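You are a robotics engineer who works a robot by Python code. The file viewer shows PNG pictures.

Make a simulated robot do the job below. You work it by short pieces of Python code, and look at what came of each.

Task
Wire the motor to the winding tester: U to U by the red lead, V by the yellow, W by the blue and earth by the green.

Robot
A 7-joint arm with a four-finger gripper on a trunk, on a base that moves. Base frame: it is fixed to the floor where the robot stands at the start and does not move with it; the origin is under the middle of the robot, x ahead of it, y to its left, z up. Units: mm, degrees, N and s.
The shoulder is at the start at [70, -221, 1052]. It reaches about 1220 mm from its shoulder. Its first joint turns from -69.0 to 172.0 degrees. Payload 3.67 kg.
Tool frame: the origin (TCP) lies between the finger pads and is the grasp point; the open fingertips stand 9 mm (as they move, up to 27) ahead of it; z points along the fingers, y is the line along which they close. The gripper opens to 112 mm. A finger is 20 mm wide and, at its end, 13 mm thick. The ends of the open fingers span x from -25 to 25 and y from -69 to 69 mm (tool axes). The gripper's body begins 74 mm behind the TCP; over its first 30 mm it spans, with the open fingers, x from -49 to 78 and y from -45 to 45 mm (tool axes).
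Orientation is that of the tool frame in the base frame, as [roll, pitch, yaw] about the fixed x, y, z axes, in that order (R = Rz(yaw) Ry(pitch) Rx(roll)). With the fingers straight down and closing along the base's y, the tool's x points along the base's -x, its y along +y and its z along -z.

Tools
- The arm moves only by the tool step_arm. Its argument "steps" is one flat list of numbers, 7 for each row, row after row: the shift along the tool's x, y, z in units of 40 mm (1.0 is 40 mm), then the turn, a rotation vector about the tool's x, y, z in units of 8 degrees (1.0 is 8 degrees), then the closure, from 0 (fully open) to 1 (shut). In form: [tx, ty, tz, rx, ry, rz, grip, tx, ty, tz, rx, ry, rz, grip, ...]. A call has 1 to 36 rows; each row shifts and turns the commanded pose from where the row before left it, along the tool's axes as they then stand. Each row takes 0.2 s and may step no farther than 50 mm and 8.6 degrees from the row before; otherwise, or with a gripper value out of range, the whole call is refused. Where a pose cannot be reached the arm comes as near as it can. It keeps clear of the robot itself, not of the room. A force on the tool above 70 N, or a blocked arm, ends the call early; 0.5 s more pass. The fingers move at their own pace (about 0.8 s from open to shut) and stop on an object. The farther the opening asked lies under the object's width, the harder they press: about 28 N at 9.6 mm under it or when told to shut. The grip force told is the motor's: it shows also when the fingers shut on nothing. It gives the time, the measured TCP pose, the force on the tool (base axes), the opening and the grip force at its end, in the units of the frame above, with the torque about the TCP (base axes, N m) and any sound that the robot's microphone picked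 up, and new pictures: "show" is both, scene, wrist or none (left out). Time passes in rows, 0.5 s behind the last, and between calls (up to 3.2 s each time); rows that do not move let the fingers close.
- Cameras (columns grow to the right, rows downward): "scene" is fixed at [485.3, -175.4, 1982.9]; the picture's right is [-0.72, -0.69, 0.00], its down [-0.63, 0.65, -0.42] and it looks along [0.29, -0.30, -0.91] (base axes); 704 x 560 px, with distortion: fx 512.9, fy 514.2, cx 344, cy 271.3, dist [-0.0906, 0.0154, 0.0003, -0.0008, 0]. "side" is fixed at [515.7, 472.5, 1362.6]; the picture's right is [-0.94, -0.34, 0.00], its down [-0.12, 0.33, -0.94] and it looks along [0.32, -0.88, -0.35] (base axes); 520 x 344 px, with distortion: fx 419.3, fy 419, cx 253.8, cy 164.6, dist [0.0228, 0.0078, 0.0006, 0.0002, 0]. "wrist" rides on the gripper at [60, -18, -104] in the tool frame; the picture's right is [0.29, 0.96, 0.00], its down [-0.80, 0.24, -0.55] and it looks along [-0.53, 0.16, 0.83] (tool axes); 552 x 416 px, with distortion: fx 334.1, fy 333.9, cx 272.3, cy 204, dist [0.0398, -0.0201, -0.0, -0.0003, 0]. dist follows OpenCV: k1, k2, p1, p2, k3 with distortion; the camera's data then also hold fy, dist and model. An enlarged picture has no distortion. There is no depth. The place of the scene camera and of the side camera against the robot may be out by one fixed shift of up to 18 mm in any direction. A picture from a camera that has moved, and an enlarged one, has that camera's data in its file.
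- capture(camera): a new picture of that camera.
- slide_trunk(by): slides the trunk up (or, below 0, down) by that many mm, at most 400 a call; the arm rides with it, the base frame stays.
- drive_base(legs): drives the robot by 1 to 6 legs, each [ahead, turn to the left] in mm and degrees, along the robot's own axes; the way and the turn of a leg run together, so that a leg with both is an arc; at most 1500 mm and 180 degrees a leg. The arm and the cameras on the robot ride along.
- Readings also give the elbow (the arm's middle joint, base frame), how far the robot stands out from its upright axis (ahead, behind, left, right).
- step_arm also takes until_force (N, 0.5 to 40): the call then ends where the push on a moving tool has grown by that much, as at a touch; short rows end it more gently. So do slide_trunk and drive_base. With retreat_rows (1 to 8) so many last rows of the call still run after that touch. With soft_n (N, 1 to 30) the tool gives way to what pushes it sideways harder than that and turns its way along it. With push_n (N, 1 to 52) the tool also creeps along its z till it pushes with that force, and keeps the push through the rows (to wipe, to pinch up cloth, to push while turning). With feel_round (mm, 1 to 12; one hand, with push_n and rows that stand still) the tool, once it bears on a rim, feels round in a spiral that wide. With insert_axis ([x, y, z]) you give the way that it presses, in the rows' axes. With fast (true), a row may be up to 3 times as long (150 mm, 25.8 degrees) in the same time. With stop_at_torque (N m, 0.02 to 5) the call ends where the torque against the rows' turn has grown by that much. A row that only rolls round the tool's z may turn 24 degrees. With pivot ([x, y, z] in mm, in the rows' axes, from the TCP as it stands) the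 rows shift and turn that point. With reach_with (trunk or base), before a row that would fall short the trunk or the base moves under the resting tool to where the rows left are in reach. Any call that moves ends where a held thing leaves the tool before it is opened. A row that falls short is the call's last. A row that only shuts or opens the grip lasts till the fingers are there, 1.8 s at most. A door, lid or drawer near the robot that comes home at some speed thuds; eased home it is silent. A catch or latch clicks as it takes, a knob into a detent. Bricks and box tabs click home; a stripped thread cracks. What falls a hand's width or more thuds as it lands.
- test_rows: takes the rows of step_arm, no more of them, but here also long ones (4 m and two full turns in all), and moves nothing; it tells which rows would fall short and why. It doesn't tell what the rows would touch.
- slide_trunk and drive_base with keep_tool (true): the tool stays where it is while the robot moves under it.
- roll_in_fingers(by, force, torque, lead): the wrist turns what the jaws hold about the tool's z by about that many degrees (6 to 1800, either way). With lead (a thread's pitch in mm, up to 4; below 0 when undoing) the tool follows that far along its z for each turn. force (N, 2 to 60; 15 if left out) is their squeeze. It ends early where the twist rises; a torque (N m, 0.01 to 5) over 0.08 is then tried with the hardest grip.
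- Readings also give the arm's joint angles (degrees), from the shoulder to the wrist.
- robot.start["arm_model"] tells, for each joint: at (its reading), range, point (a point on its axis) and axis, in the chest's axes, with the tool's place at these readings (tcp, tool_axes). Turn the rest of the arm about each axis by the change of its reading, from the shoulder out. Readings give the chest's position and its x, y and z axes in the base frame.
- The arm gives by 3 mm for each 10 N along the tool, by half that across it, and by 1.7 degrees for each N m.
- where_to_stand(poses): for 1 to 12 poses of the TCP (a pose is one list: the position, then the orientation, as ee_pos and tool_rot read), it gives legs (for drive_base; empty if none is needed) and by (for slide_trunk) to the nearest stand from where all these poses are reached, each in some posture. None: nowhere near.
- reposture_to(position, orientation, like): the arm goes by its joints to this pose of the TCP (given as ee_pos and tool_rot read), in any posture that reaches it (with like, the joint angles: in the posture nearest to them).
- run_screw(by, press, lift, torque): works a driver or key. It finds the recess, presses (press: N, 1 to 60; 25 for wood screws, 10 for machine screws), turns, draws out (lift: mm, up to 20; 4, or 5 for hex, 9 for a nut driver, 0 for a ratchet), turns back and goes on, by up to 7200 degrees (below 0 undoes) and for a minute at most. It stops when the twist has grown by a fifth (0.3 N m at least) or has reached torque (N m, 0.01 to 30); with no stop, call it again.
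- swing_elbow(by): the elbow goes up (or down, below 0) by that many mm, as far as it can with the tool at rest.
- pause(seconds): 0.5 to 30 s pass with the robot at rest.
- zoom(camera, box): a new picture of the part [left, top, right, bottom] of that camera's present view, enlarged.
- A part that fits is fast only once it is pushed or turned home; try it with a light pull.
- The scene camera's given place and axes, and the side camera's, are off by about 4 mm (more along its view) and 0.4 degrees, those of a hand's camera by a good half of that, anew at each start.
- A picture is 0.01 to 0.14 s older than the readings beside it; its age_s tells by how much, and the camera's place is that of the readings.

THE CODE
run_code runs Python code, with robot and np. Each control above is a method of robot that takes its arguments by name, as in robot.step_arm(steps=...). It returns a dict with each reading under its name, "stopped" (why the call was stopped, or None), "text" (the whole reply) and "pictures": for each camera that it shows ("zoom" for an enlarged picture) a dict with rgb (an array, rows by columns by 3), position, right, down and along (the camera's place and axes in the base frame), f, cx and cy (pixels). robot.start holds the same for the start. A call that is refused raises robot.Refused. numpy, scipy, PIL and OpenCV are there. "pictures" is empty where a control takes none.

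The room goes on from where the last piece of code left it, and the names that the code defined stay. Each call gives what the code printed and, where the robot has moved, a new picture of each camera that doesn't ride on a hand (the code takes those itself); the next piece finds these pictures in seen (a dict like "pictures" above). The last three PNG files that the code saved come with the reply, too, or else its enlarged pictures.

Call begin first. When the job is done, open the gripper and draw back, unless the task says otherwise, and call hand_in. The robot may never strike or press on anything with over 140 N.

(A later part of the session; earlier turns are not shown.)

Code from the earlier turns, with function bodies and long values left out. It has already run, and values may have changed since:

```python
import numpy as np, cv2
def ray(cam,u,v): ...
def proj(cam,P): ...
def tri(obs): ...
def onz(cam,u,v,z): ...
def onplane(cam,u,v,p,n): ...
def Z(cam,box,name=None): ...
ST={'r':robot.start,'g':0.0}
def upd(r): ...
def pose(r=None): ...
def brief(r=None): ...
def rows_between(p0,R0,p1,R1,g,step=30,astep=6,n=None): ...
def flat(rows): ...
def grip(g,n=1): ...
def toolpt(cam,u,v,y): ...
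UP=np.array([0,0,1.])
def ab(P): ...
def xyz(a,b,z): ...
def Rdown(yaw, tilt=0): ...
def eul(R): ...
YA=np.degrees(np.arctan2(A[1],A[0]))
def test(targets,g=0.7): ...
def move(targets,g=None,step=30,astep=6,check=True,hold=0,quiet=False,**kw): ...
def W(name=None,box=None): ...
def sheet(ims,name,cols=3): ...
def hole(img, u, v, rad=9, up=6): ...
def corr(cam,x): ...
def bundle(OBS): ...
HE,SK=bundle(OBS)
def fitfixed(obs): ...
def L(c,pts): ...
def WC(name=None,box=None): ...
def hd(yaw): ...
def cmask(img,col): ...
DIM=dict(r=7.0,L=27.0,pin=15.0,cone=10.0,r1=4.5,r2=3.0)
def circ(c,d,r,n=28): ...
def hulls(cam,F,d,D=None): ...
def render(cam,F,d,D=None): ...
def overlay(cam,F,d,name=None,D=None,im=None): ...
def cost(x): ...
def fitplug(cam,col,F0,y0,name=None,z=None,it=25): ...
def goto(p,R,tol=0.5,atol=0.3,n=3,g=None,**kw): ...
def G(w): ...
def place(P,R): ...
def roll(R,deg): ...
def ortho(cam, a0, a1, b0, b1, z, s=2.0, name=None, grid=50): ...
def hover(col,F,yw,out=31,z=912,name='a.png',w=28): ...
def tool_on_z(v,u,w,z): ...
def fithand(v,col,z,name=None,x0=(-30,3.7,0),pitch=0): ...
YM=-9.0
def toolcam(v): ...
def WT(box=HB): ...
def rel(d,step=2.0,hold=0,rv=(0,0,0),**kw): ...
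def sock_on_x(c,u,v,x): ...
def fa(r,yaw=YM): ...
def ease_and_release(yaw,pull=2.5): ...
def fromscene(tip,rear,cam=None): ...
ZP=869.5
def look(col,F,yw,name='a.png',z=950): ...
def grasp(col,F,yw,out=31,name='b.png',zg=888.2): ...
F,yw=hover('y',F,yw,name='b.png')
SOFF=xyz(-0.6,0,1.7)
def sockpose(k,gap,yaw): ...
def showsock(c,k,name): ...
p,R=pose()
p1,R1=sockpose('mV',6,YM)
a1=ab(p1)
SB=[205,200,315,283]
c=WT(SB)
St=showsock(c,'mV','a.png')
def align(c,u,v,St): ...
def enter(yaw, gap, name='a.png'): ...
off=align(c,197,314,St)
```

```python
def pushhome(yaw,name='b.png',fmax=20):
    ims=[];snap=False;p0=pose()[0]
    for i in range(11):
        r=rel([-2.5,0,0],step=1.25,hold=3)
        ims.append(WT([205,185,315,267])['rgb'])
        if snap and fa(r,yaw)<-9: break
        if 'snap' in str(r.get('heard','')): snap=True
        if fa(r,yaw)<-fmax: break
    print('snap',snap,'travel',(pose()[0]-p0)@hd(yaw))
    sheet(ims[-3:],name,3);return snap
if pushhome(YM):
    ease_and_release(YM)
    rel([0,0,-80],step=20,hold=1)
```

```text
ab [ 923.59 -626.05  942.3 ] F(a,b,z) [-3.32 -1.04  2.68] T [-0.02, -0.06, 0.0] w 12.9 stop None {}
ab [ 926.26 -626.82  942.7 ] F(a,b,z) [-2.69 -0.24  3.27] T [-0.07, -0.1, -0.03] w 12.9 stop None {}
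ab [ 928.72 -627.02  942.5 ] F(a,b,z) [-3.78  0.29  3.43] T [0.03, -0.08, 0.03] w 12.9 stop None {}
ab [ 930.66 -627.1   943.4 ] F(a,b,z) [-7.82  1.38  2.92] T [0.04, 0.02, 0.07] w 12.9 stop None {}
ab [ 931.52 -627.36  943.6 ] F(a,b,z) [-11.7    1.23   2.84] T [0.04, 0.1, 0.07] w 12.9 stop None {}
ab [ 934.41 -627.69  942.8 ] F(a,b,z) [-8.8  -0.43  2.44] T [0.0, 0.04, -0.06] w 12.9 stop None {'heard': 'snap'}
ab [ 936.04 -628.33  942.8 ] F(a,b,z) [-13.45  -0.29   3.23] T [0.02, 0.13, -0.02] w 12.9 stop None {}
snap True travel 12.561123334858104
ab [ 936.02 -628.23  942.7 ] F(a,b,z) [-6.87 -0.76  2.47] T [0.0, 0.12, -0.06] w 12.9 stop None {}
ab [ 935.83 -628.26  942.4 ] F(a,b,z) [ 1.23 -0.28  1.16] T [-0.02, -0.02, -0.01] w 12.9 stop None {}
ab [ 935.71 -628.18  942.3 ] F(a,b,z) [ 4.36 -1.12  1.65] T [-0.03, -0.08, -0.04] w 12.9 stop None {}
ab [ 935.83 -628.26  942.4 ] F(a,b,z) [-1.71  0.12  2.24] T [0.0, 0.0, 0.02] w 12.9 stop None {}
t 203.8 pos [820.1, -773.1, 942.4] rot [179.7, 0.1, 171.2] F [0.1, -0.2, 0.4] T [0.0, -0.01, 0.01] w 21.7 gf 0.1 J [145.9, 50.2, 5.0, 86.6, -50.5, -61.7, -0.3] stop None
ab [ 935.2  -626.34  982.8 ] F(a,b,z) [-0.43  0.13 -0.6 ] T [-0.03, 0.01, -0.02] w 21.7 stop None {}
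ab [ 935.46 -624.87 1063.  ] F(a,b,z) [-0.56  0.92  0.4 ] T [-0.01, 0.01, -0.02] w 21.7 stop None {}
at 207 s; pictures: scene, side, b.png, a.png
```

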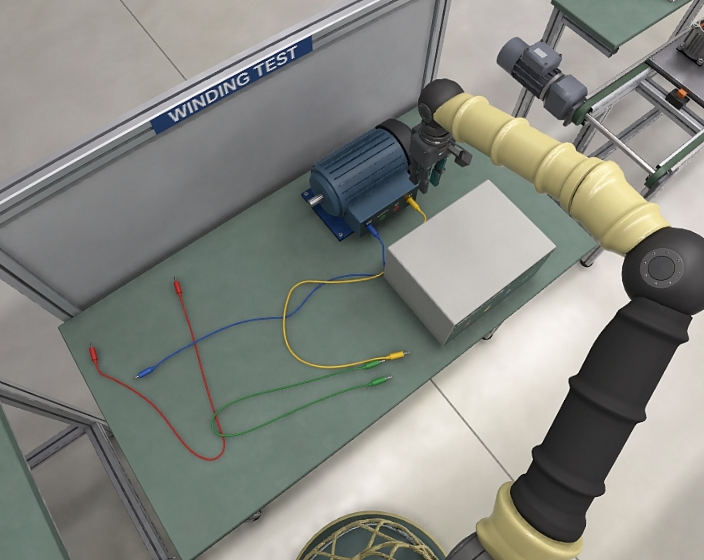

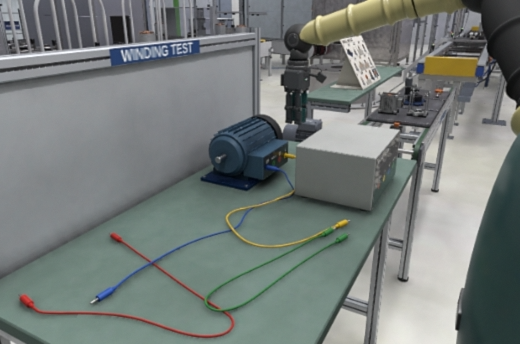

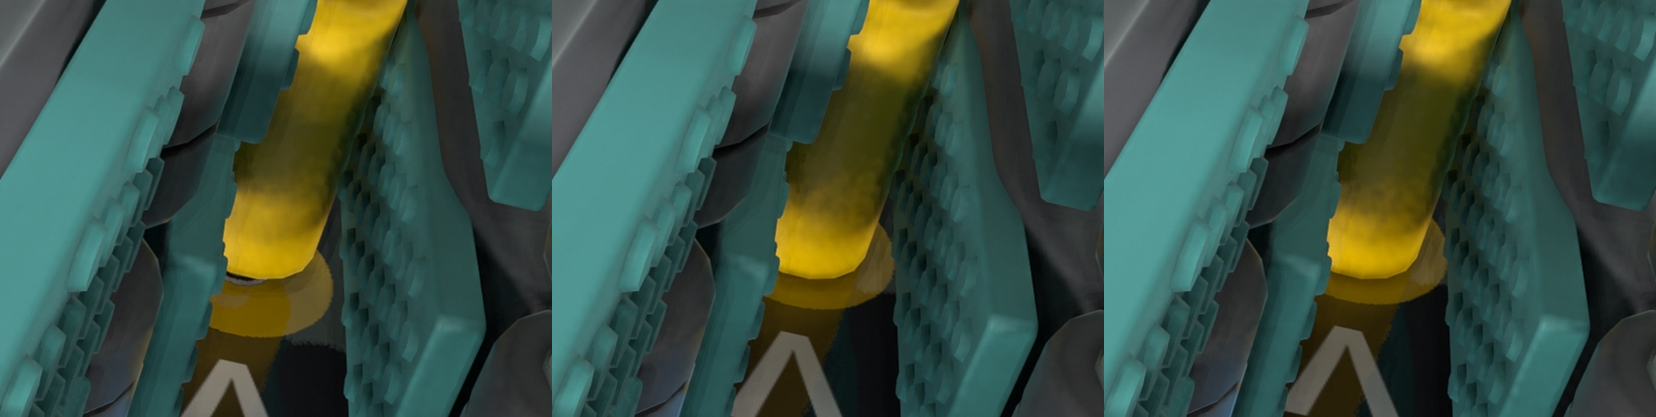

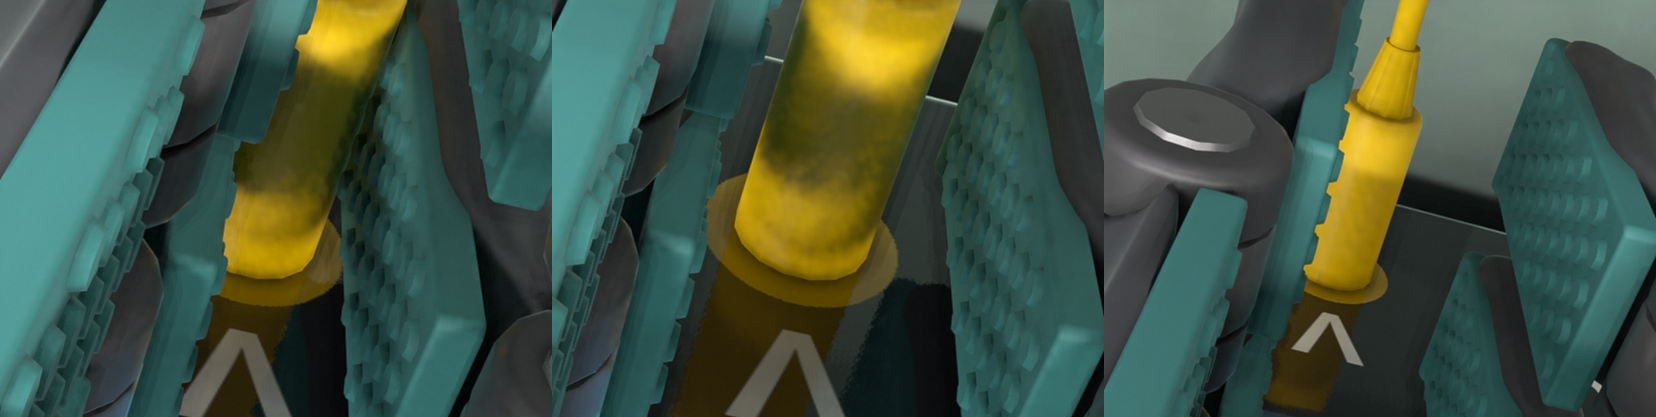

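```python
zq=Z('scene',[340,325,440,405],'a.png');vs=Z('side',[290,195,370,255],'b.png')
F,yw=fromscene((409,352),(388,358))
pg=F-hd(yw)*31
test([(xyz(900,-420,1100),Rdown(YA-30)),(np.array([pg[0],pg[1],1080]),Rdown(yw)),(np.array([pg[0],pg[1],888]),Rdown(yw)),(np.array([pg[0],pg[1],960]),Rdown(yw)),(xyz(570,-430,980),Rdown(-60)),(xyz(570,-585,950),Rdown(YM))])
```

```text
scene guess [ 683.78 -383.95  869.5 ] -119.515676505415 49.63295449176177
would fall short: row 6 (row 6: joint 1, 4 at its end (1 is at the shoulder); short by 8.0 mm and 3.0 degrees; another posture of the arm reaches the last pose; with reach_with the robot looks for a place from which the rows are in reach)
at 207 s; pictures: scene, side, a.png, b.png
```

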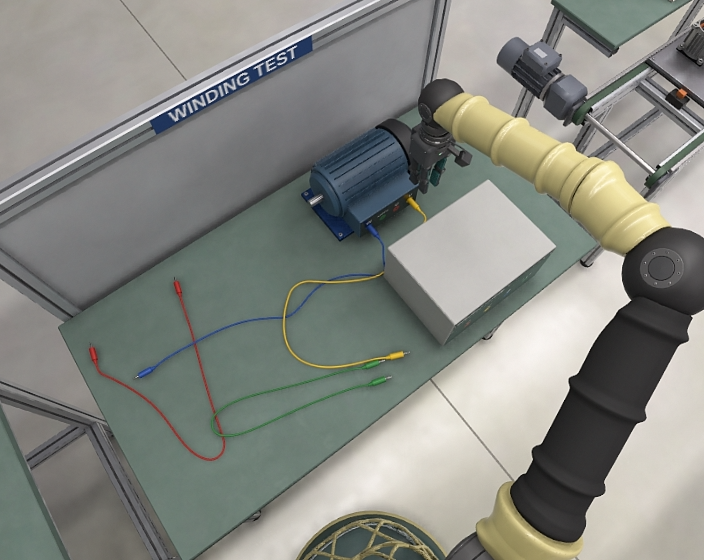

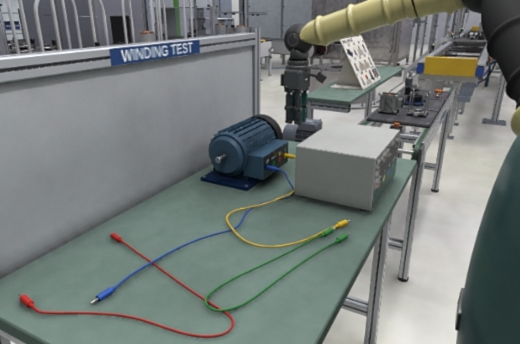

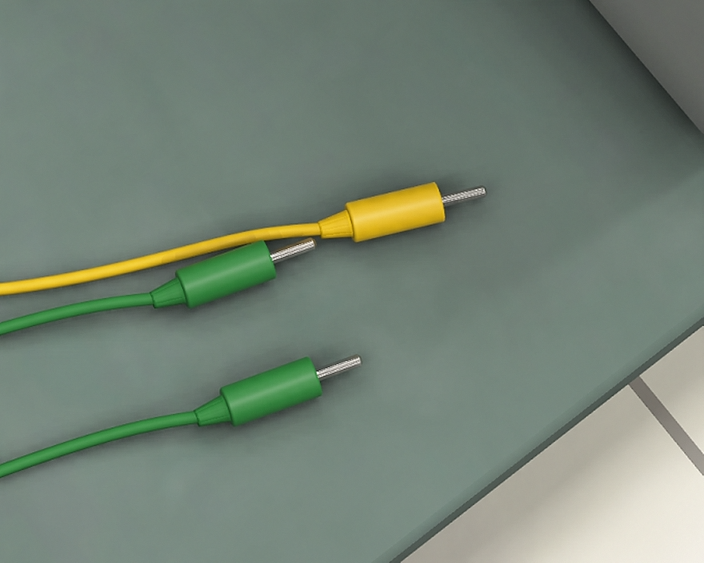

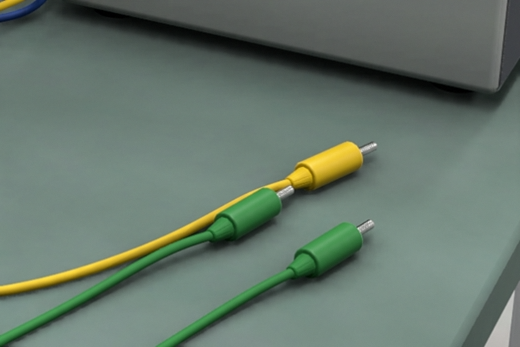

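```python
move([(xyz(925,-560,1120),Rdown(YA))],quiet=True)
r=upd(robot.drive_base(legs=[[-90,0]]));brief();print(r['robot x, y, heading'])
F,yw=fromscene((485,190),(320,230),zq)
move([(xyz(780,-400,1100),Rdown(YA-50)),(np.array([*(F-hd(yw)*45)[:2],1060]),Rdown(yw))],g=G(40))
F,yw=look('y',F,yw)
```

```text
t 209.9 pos [731.7, -691.5, 1117.1] rot [-180.0, -0.1, 170.7] F [0.1, -0.8, 0.4] T [0.01, 0.0, 0.01] w 21.7 gf 0.0 J [158.0, 44.1, 6.6, 88.2, -45.5, -74.0, 3.4] stop None
[124.3, -4.0, -9.6]
scene guess [ 683.53 -384.56  869.5 ] -121.66984554641363 55.13229158747968
t 214.3 pos [633.1, -453.1, 1060.0] rot [179.8, 0.4, 58.3] F [0.4, -0.5, 0.0] T [-0.01, 0.01, 0.03] w 39.4 gf 0.2 J [167.0, 10.1, -10.6, 121.8, -11.0, -43.9, 107.5] stop None
   ab [ 699.2  -342.39 1060.  ] err [-1.21  0.7   0.  ] angerr [-0.45  0.04 -0.03]
plug y F ab [ 684.57 -387.54  869.5 ] yaw -122.1 misfit 0.038
at 216 s; pictures: scene, side, a.png
```

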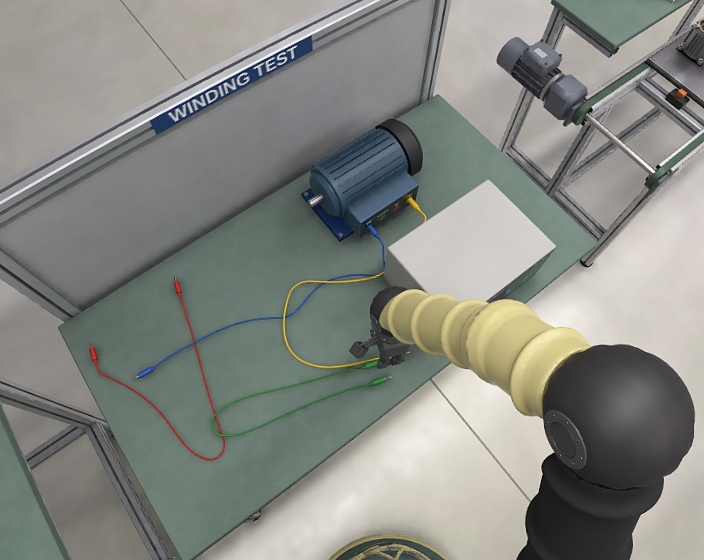

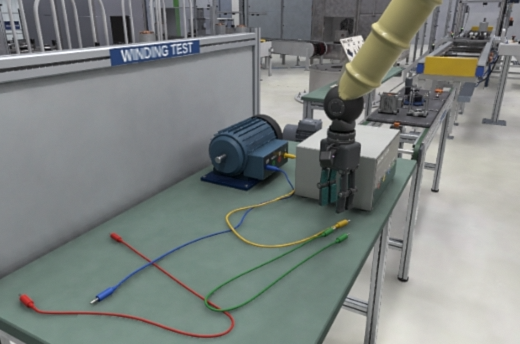

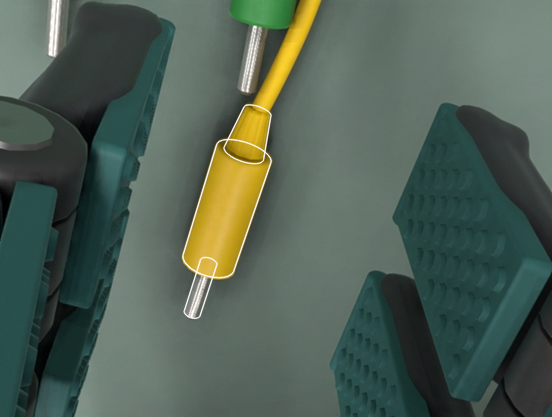

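```python
R=Rdown(yw)
move([(np.array([F[0],F[1],930]),R),(np.array([F[0],F[1],897]),R)],g=G(28),step=10,hold=1)
move([(np.array([F[0],F[1],888.5]),R)],step=2,until_force=4)
r=grip(1.0,3);brief();assert 11<r['grip_width']<15
p,R=pose();R2=Rdown(-125)
move([(p+UP*25,R),(xyz(742,-385,915),R2),(xyz(742,-385,896),R2)],step=10,hold=1)
move([(xyz(742,-385,888.5),R2)],step=2,until_force=3)
grip(G(30),3)
move([(xyz(742,-385,940),R2)],step=15)
F,yw=look('y',np.array([*xyz(742,-385,0)[:2],ZP]),-125)
```

```text
t 218.3 pos [610.9, -496.8, 896.9] rot [180.0, -0.2, 58.1] F [-0.4, 0.8, 0.2] T [-0.03, 0.01, -0.02] w 27.6 gf 0.1 J [152.5, 15.6, -14.9, 125.2, -14.8, -24.8, 105.1] stop None
   ab [ 684.52 -389.16  896.9 ] err [-0.32 -1.59 -0.1 ] angerr [ 0.17 -0.11  0.21]
t 219.7 pos [613.2, -495.2, 888.4] rot [-179.8, 0.2, 57.9] F [-0.3, -0.4, 1.0] T [-0.02, 0.04, 0.0] w 27.6 gf 0.1 J [151.3, 15.2, -14.7, 125.1, -14.4, -24.0, 105.5] stop None
   ab [ 686.52 -387.2   888.4 ] err [ 1.98  0.01 -0.1 ] angerr [-0.06  0.28  0.01]
t 220.6 pos [612.3, -495.7, 888.3] rot [-179.8, 0.1, 58.0] F [0.0, 0.2, 0.5] T [0.0, -0.02, 0.01] w 12.8 gf 27.8 J [151.3, 15.2, -14.7, 125.1, -14.5, -24.0, 105.4] stop None
t 223.3 pos [668.8, -501.8, 895.9] rot [179.9, -0.1, 55.0] F [-0.4, -0.5, 0.9] T [0.0, -0.02, 0.0] w 12.8 gf 27.6 J [148.5, 14.4, -12.3, 118.1, -11.4, -28.4, 107.5] stop None
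   ab [ 742.45 -384.53  895.9 ] err [ 0.52  0.39 -0.1 ] angerr [ 0.02 -0.14 -0.  ]
t 224.6 pos [667.7, -501.1, 888.8] rot [180.0, -0.1, 55.0] F [-0.2, -0.6, -0.9] T [0.02, 0.02, -0.03] w 12.8 gf 27.5 J [147.8, 14.4, -12.4, 118.2, -11.4, -27.6, 107.4] stop None
   ab [ 741.25 -384.03  888.8 ] err [-0.58  1.09  0.3 ] angerr [ 0.08 -0.06 -0.  ]
t 226.9 pos [668.7, -503.1, 940.4] rot [179.9, -0.1, 55.0] F [-0.4, -0.6, 1.2] T [0.0, 0.0, -0.01] w 29.5 gf 0.1 J [152.9, 13.8, -12.8, 117.7, -11.2, -33.1, 107.2] stop None
   ab [ 742.56 -385.83  940.4 ] err [ 0.42 -0.91  0.4 ] angerr [ 0.02 -0.14 -0.  ]
plug y F ab [ 731.99 -383.33  869.5 ] yaw -115.7 misfit 0.075
at 228 s; pictures: scene, side, a.png
```

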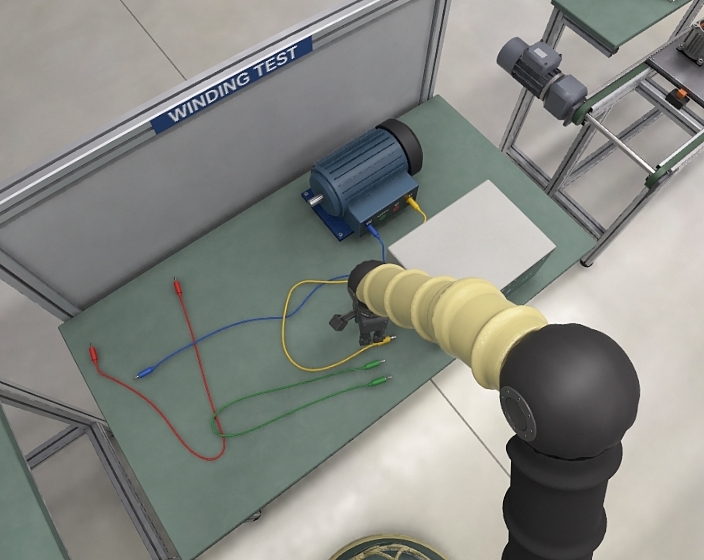

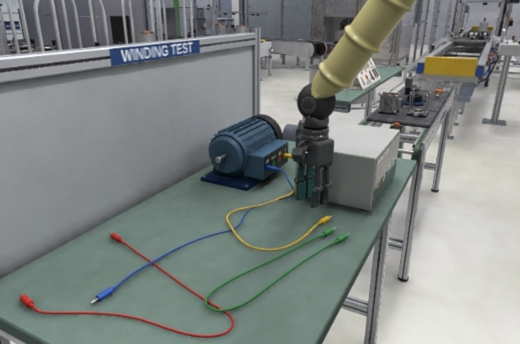

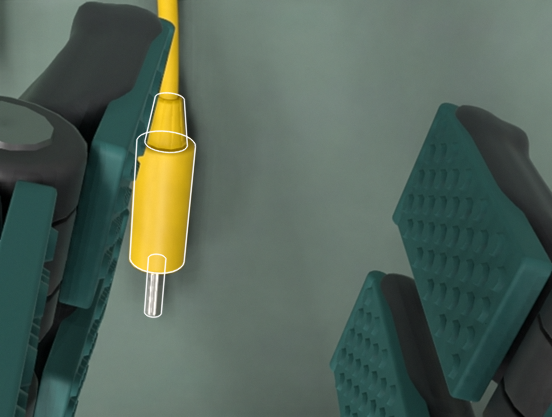

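```python
F,yw=hover('y',F,yw,name='b.png')
grasp('y',F,yw,out=31,name='a.png')
```

```text
plug y F ab [ 731.46 -383.41  869.5 ] yaw -115.6 misfit 0.027
before closing: plug in tool [-29.32   0.94   0.09] 27.789118584750213
ab [ 739.57 -352.77  896.9 ] F(a,b,z) [ 0.08  0.12 -0.4 ] T [-0.01, 0.0, -0.03] w 27.6 stop None {}
ab [ 740.62 -352.4   887.1 ] F(a,b,z) [-0.17  0.99  0.5 ] T [-0.01, -0.01, -0.05] w 27.6 stop stopped in row 8: the force on the tool changed by as much as was asked; the commanded pose now lies on the row's line, as far along as the tool got {}
ab [ 740.62 -352.4   887.1 ] F(a,b,z) [ 0.61 -0.61  0.8 ] T [-0.02, -0.01, -0.02] w 27.6 stop None {}
t 234.5 pos [672.0, -470.0, 887.3] rot [-180.0, -0.1, 64.3] F [-0.1, -0.1, 0.9] T [0.03, 0.02, 0.03] w 12.9 gf 28.1 J [147.9, 13.7, -9.2, 119.5, -14.2, -27.1, 103.7] stop None
in hand [-30.76   0.7   18.5 ] yaw 0.25 misfit 675
at 235 s; pictures: scene, side, b.png, a.png
```

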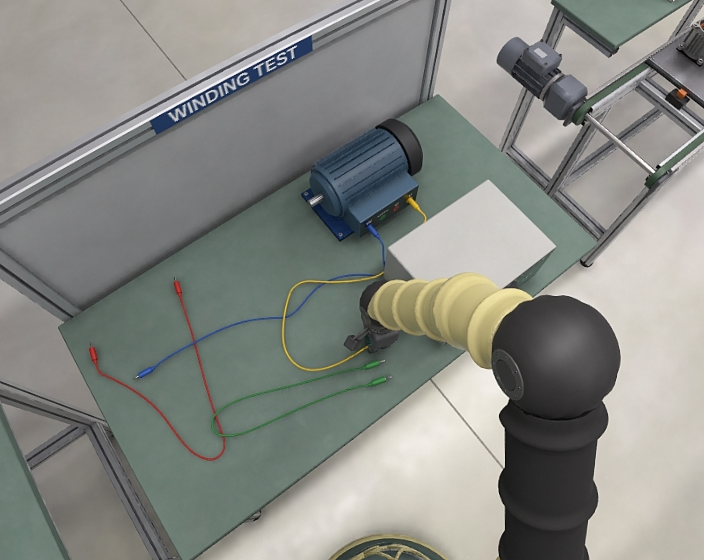

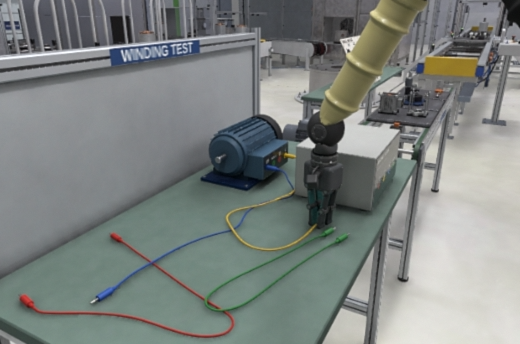

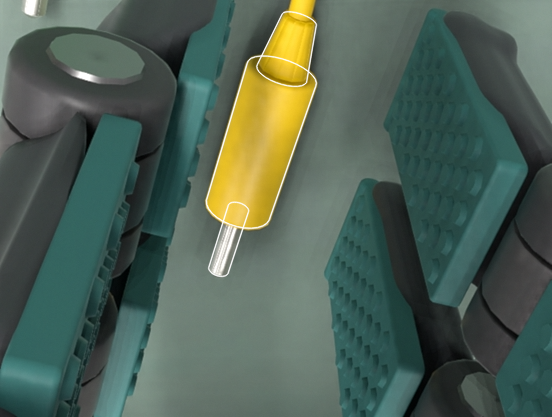

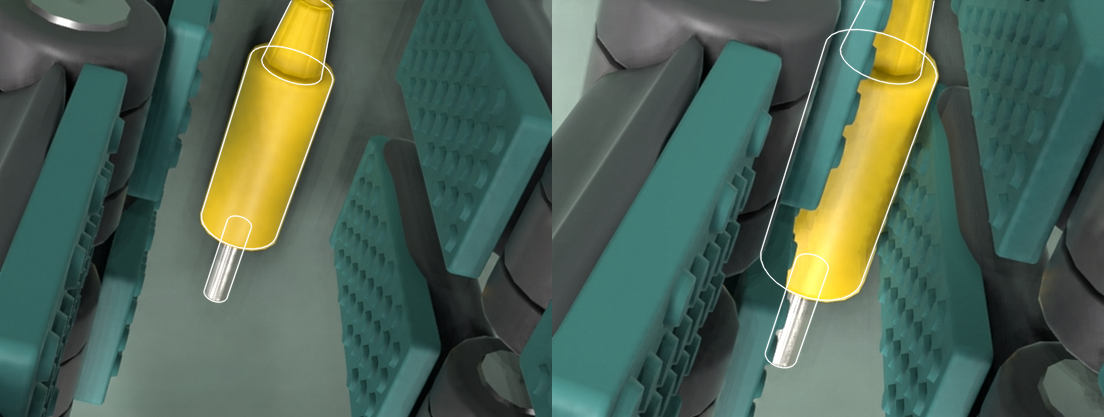

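```python
YT=-8.8
p,R=pose();p1,R1=sockpose('tV',30,YT);print(ab(p1))
path=[(p+UP*60,R),(xyz(690,-385,1020),R),(xyz(590,-410,1030),Rdown(-100)),(xyz(555,-500,1010),Rdown(-60)),(xyz(550,-570,980),Rdown(-20)),(p1,R1)]
test(path,1.0)
move(path,step=20,hold=2)
vs=Z('side',[220,100,460,280],'b.png')
c=WT([160,160,360,310]);St=showsock(c,'tV','a.png')
```

```text
[ 566.54 -586.46  945.08]
every row is in reach
t 241.5 pos [462.5, -672.1, 945.5] rot [179.9, -0.3, 171.4] F [-0.5, 0.2, -0.6] T [0.02, -0.04, 0.01] w 12.9 gf 27.8 J [165.8, 23.6, -39.7, 123.5, -16.1, -31.6, -31.7] stop None
   ab [ 567.09 -586.55  945.5 ] err [ 0.52 -0.18  0.42] angerr [0.14 0.28 0.2 ]
socket in tool [-75.65   0.57  19.04] px [203.45 358.2 ] minus pin tip [-29.88  -0.2    0.54] pin px [242.28 249.94]
at 242 s; pictures: scene, side, b.png, a.png
```

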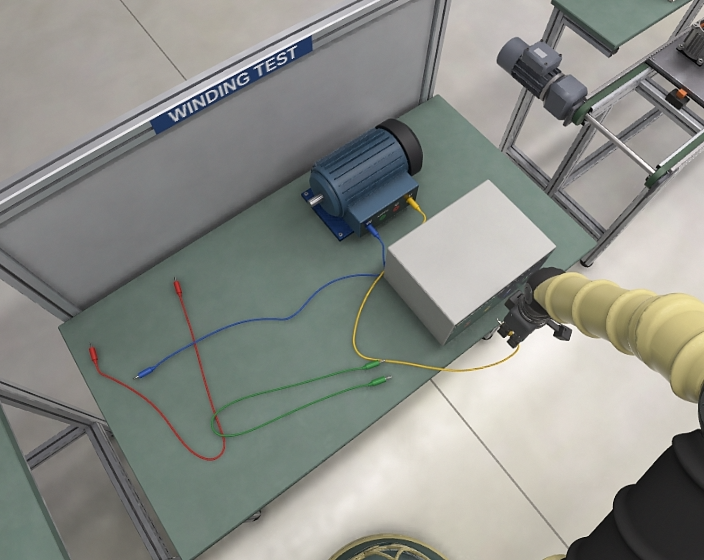

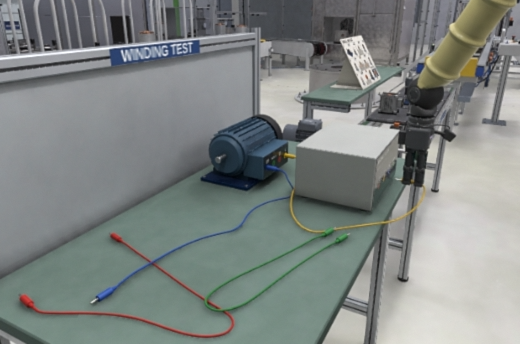

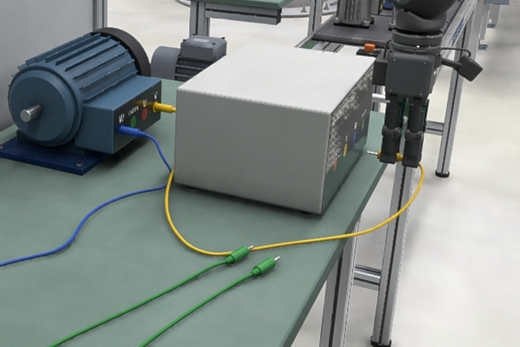

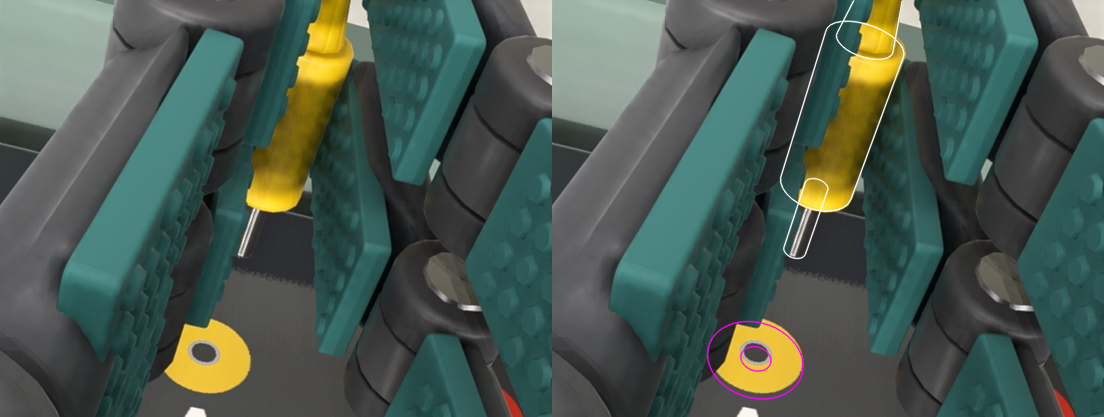

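```python
r=rel([-23.5,0,0],step=3,until_force=4,hold=2)
vs=Z('side',[365,105,445,195],'b.png')
c=WT(SB);St=showsock(c,'tV','a.png')
```

```text
ab [ 589.69 -586.52  945.9 ] F(a,b,z) [-0.38  0.02 -0.32] T [-0.01, -0.03, 0.0] w 12.9 stop None {}
socket in tool [-52.42   1.12  19.01] px [202.8  295.58] minus pin tip [-6.66  0.36  0.51] pin px [215.52 250.38]
at 244 s; pictures: scene, side, b.png, a.png
```

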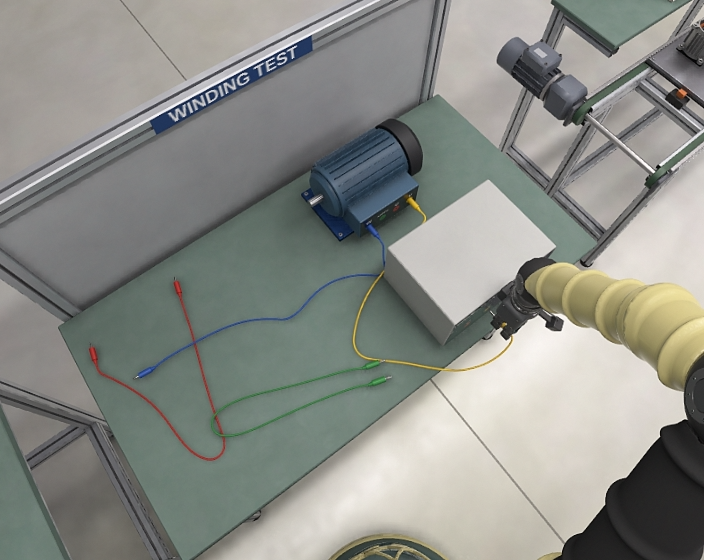

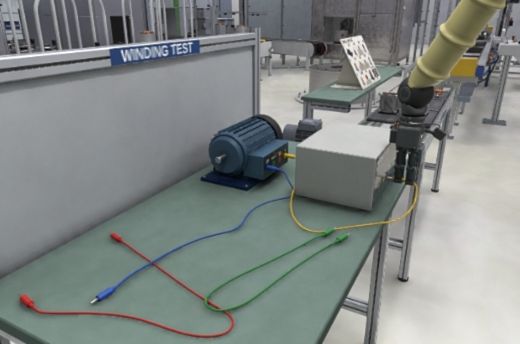

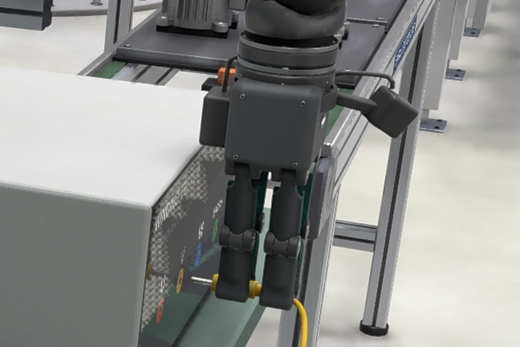

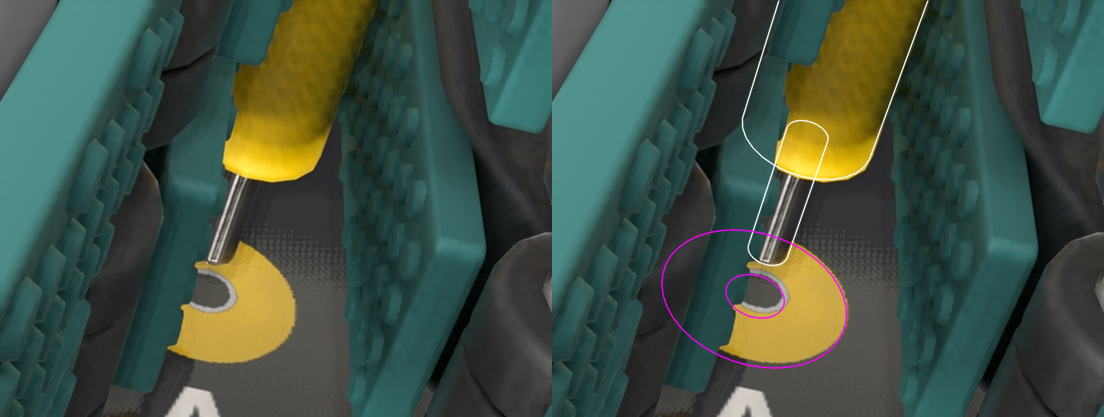

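```python
off=align(c,207,291,St)
rel([0,off[1],off[2]*0.85],hold=1)
ok=enter(YT,6.7);print(ok)
```

```text
offset [-6.66  0.74  1.29]
ab [ 590.84 -586.12  944.4 ] F(a,b,z) [-0.44  0.23 -0.2 ] T [0.0, -0.03, 0.0] w 12.9 stop None {}
ab [ 594.77 -585.36  944.3 ] F(a,b,z) [0.23 0.17 0.23] T [0.01, -0.03, 0.01] w 12.9 stop None {}
ab [ 596.91 -585.41  945.2 ] F(a,b,z) [ 0.03 -0.29 -0.29] T [0.01, 0.01, 0.0] w 12.9 stop None {}
ab [ 597.79 -585.87  943.8 ] F(a,b,z) [-0.11  0.23 -0.06] T [0.0, -0.02, 0.0] w 12.9 stop None {}
ab [ 599.19 -586.95  944.5 ] F(a,b,z) [-1.95  0.14 -1.06] T [0.01, 0.09, -0.03] w 12.9 stop None {}
True
at 248 s; pictures: scene, side, a.png
```

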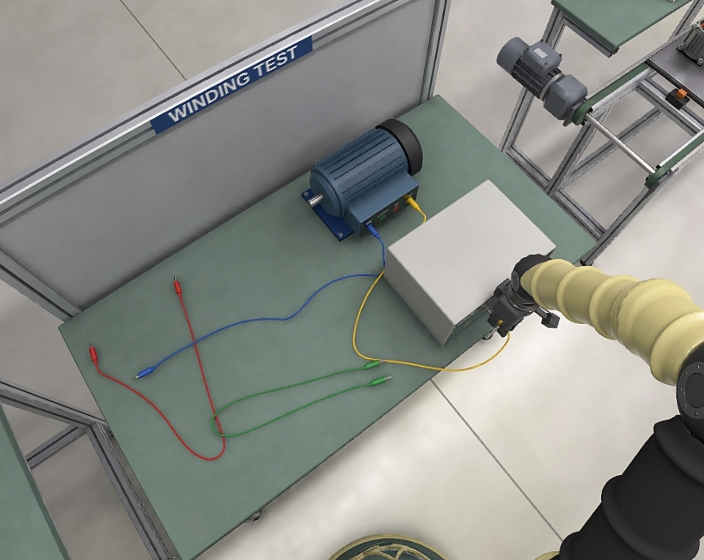

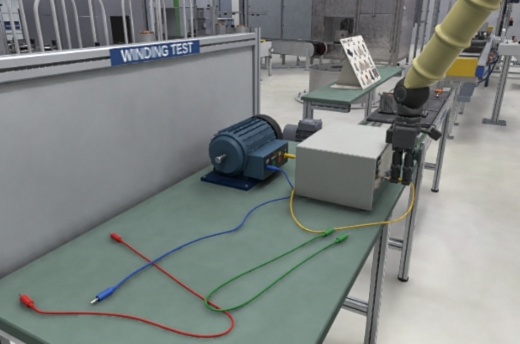

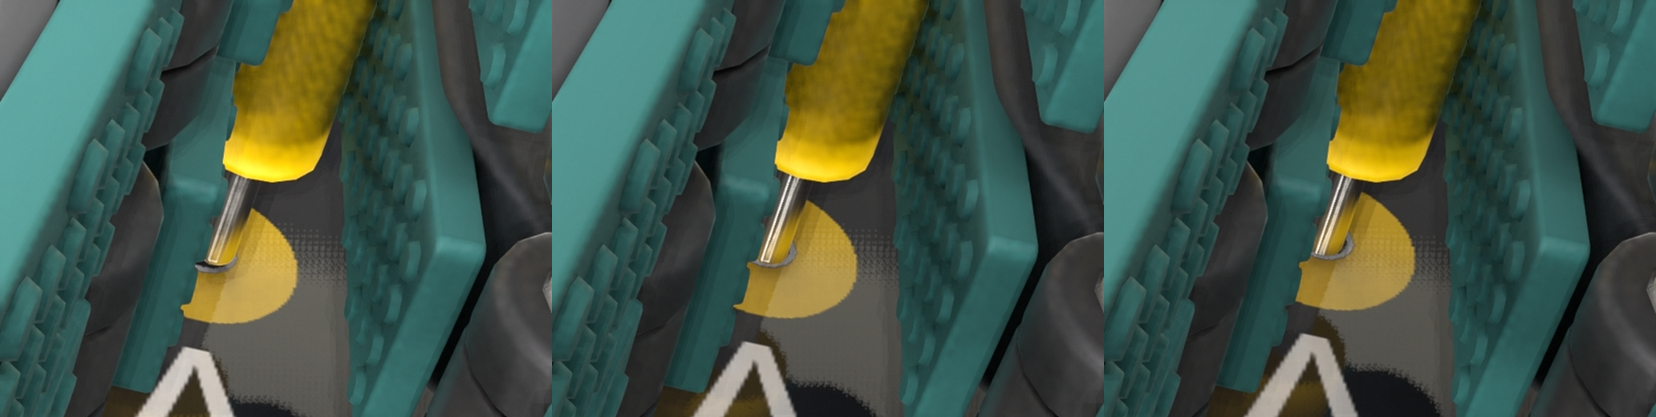

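```python
rel([0,0,0.4],hold=1)
if pushhome(YT,fmax=16):
    ease_and_release(YT)
    rel([15,0,-80],step=20,hold=1)
    vs=Z('side',[340,140,430,220],'c.png')
```

```text
ab [ 599.21 -587.05  944.5 ] F(a,b,z) [-2.58 -0.33 -1.9 ] T [0.0, 0.12, 0.02] w 12.9 stop None {}
ab [ 601.53 -585.75  944.  ] F(a,b,z) [-2.14 -1.4  -2.23] T [0.0, 0.18, -0.02] w 12.9 stop None {}
ab [ 604.24 -585.6   943.4 ] F(a,b,z) [-3.45 -1.12 -1.8 ] T [-0.01, 0.14, -0.07] w 12.9 stop None {}
ab [ 606.57 -585.01  943.3 ] F(a,b,z) [-2.84 -1.02 -2.25] T [-0.01, 0.13, -0.03] w 12.9 stop None {}
ab [ 608.42 -585.72  943.7 ] F(a,b,z) [-6.22 -1.39 -1.64] T [0.02, 0.23, -0.04] w 12.9 stop None {}
ab [ 607.95 -585.99  944.  ] F(a,b,z) [-9.54 -0.9  -1.36] T [0.0, 0.26, -0.06] w 12.9 stop None {}
ab [ 611.1  -586.58  944.2 ] F(a,b,z) [-9.2  -0.69 -1.85] T [0.03, 0.28, -0.02] w 12.9 stop None {}
ab [ 614.37 -586.14  944.2 ] F(a,b,z) [-9.4  -0.39 -1.73] T [0.03, 0.23, -0.03] w 12.9 stop None {'heard': 'snap'}
ab [ 614.48 -586.22  944.4 ] F(a,b,z) [-16.49  -0.22   0.03] T [0.08, 0.29, -0.04] w 12.9 stop None {}
snap True travel 15.281147319670461
ab [ 614.38 -586.24  944.2 ] F(a,b,z) [-9.98  0.96 -1.5 ] T [0.05, 0.21, -0.02] w 12.9 stop None {}
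ab [ 614.25 -586.06  944.  ] F(a,b,z) [-1.44 -1.98 -1.74] T [-0.01, 0.09, -0.11] w 12.9 stop None {}
ab [ 614.15 -586.07  943.9 ] F(a,b,z) [ 3.84 -2.17 -1.98] T [-0.07, 0.0, -0.08] w 12.9 stop None {}
ab [ 614.15 -586.07  943.9 ] F(a,b,z) [ 0.67 -2.46 -0.76] T [-0.04, 0.03, -0.09] w 12.9 stop None {}
t 262.5 pos [508.4, -677.6, 943.6] rot [-180.0, -0.3, 171.1] F [0.1, -0.5, -0.3] T [-0.01, 0.05, 0.01] w 21.6 gf 0.1 J [162.1, 23.8, -35.5, 119.1, -14.4, -33.4, -30.0] stop None
ab [ 612.39 -585.86  983.7 ] F(a,b,z) [ 0.16  0.84 -0.2 ] T [-0.01, -0.01, -0.01] w 21.6 stop None {}
ab [ 598.24 -586.1  1063.9 ] F(a,b,z) [-0.71  0.59  0.5 ] T [0.02, -0.02, -0.01] w 21.6 stop None {}
at 266 s; pictures: scene, side, b.png, a.png, c.png
```

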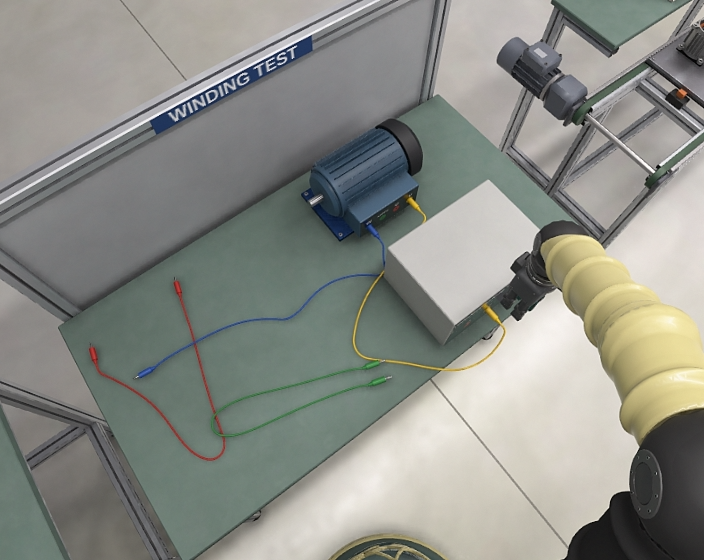

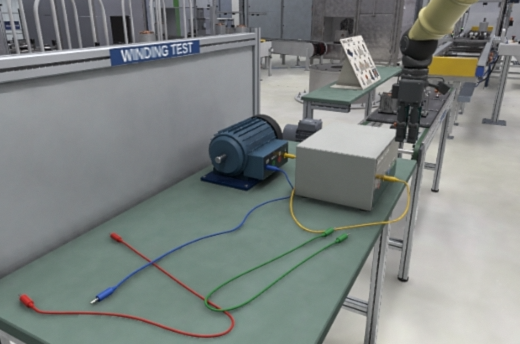

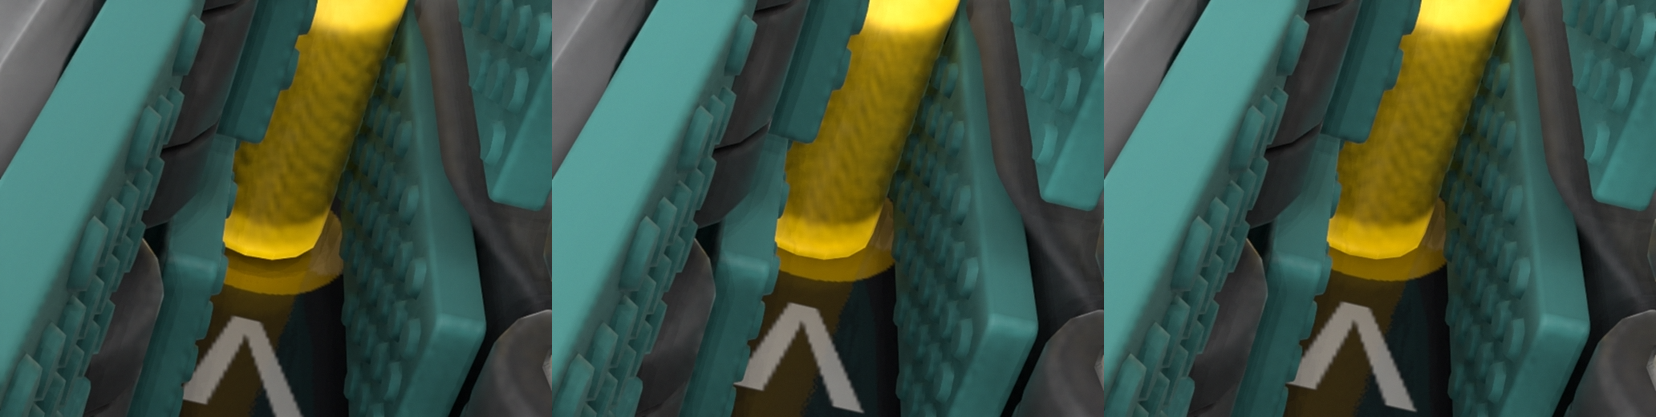

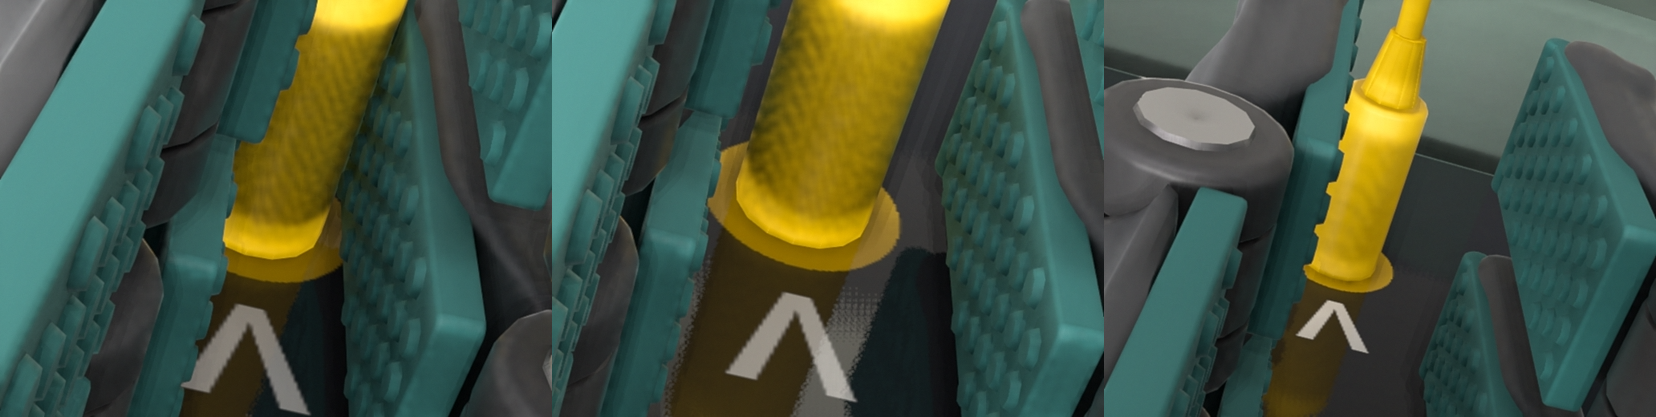

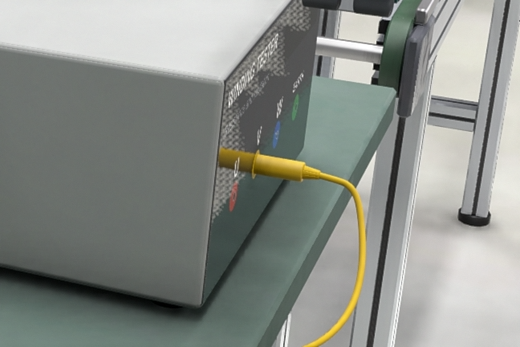

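```python
zq=Z('scene',[340,325,440,405],'c.png')
F,yw=fromscene((360,360),(198,418),zq)
move([(xyz(620,-450,1080),Rdown(-50)),(np.array([*(F-hd(yw)*45)[:2],1040]),Rdown(yw))],g=G(40))
F,yw=look('g',F,yw)
F,yw=hover('g',F,yw,name='b.png')
```

```text
scene guess [ 662.26 -317.47  869.5 ] -115.86772644710113 54.63029507212575
NOT MOVED (chunk 0): would fall short: row 17 (row 17: the arm would meet the robot's body; short by 17.0 mm and 6.0 degrees; another posture of the arm reaches the last pose; with reach_with the robot looks for a place from which the rows are in reach)
Traceback (most recent call last):
  File "code53", line 4, in <module>
    move([(xyz(620,-450,1080),Rdown(-50)),(np.array([*(F-hd(yw)*45)[:2],1040]),Rdown(yw))],g=G(40))
    ~~~~^^^^^^^^^^^^^^^^^^^^^^^^^^^^^^^^^^^^^^^^^^^^^^^^^^^^^^^^^^^^^^^^^^^^^^^^^^^^^^^^^^^^^^^^^^^
  File "code9", line 15, in move
    print('NOT MOVED (chunk %d):'%i,t);raise RuntimeError('unreachable')
                                       ^^^^^^^^^^^^^^^^^^^^^^^^^^^^^^^^^
RuntimeError: unreachable
at 266 s; pictures: scene, side, c.png
```

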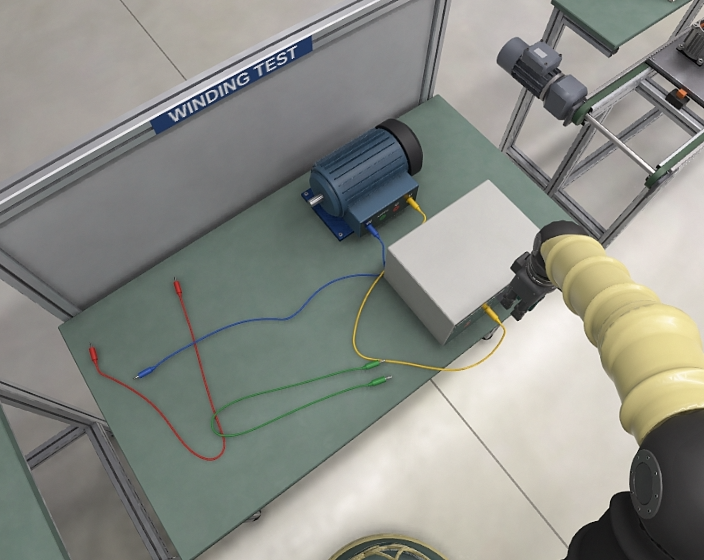

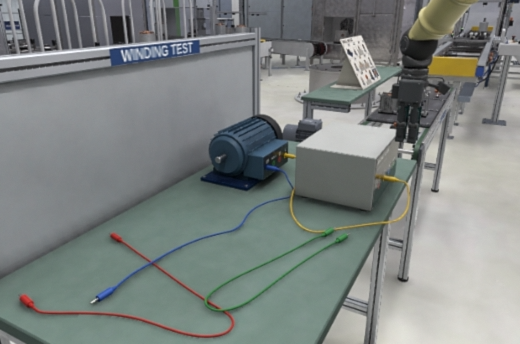

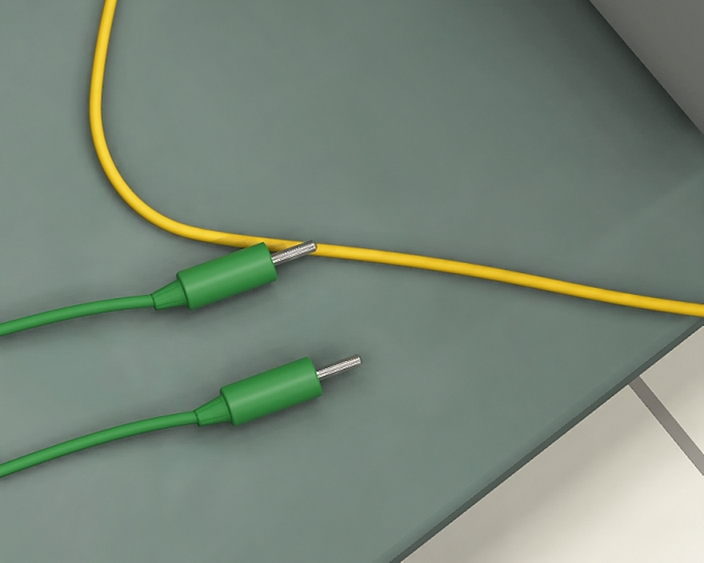

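```python
r=upd(robot.drive_base(legs=[[-90,0]]));brief();print(r['robot x, y, heading'])
path=[(xyz(620,-450,1070),Rdown(-50)),(np.array([*(F-hd(yw)*45)[:2],1020]),Rdown(yw))]
test(path+[(np.array([*(F-hd(yw)*31)[:2],888]),Rdown(yw))])
move(path,g=G(40))
F,yw=look('g',F,yw)
F,yw=hover('g',F,yw,name='b.png')
```

```text
t 267.9 pos [404.3, -660.0, 1064.2] rot [-180.0, -0.3, 171.1] F [0.1, -0.5, -0.6] T [-0.04, 0.02, -0.01] w 21.6 gf 0.1 J [165.6, 10.2, -42.9, 117.3, 3.2, -45.5, -46.9] stop None
[35.1, 11.8, -9.8]
every row is in reach
t 272.0 pos [620.1, -381.7, 1019.7] rot [180.0, 0.2, 64.2] F [-0.8, -0.3, -0.6] T [-0.02, -0.01, 0.03] w 39.4 gf 0.0 J [153.7, -14.6, -19.4, 116.3, 29.8, -46.1, 72.8] stop None
   ab [ 674.59 -274.12 1019.7 ] err [-0.31  0.23 -0.3 ] angerr [-0.18  0.09  0.07]
plug g F ab [ 663.86 -320.32  869.5 ] yaw -115.9 misfit 0.120
plug g F ab [ 664.86 -318.46  869.5 ] yaw -115.7 misfit 0.148
at 274 s; pictures: scene, side, a.png, b.png
```

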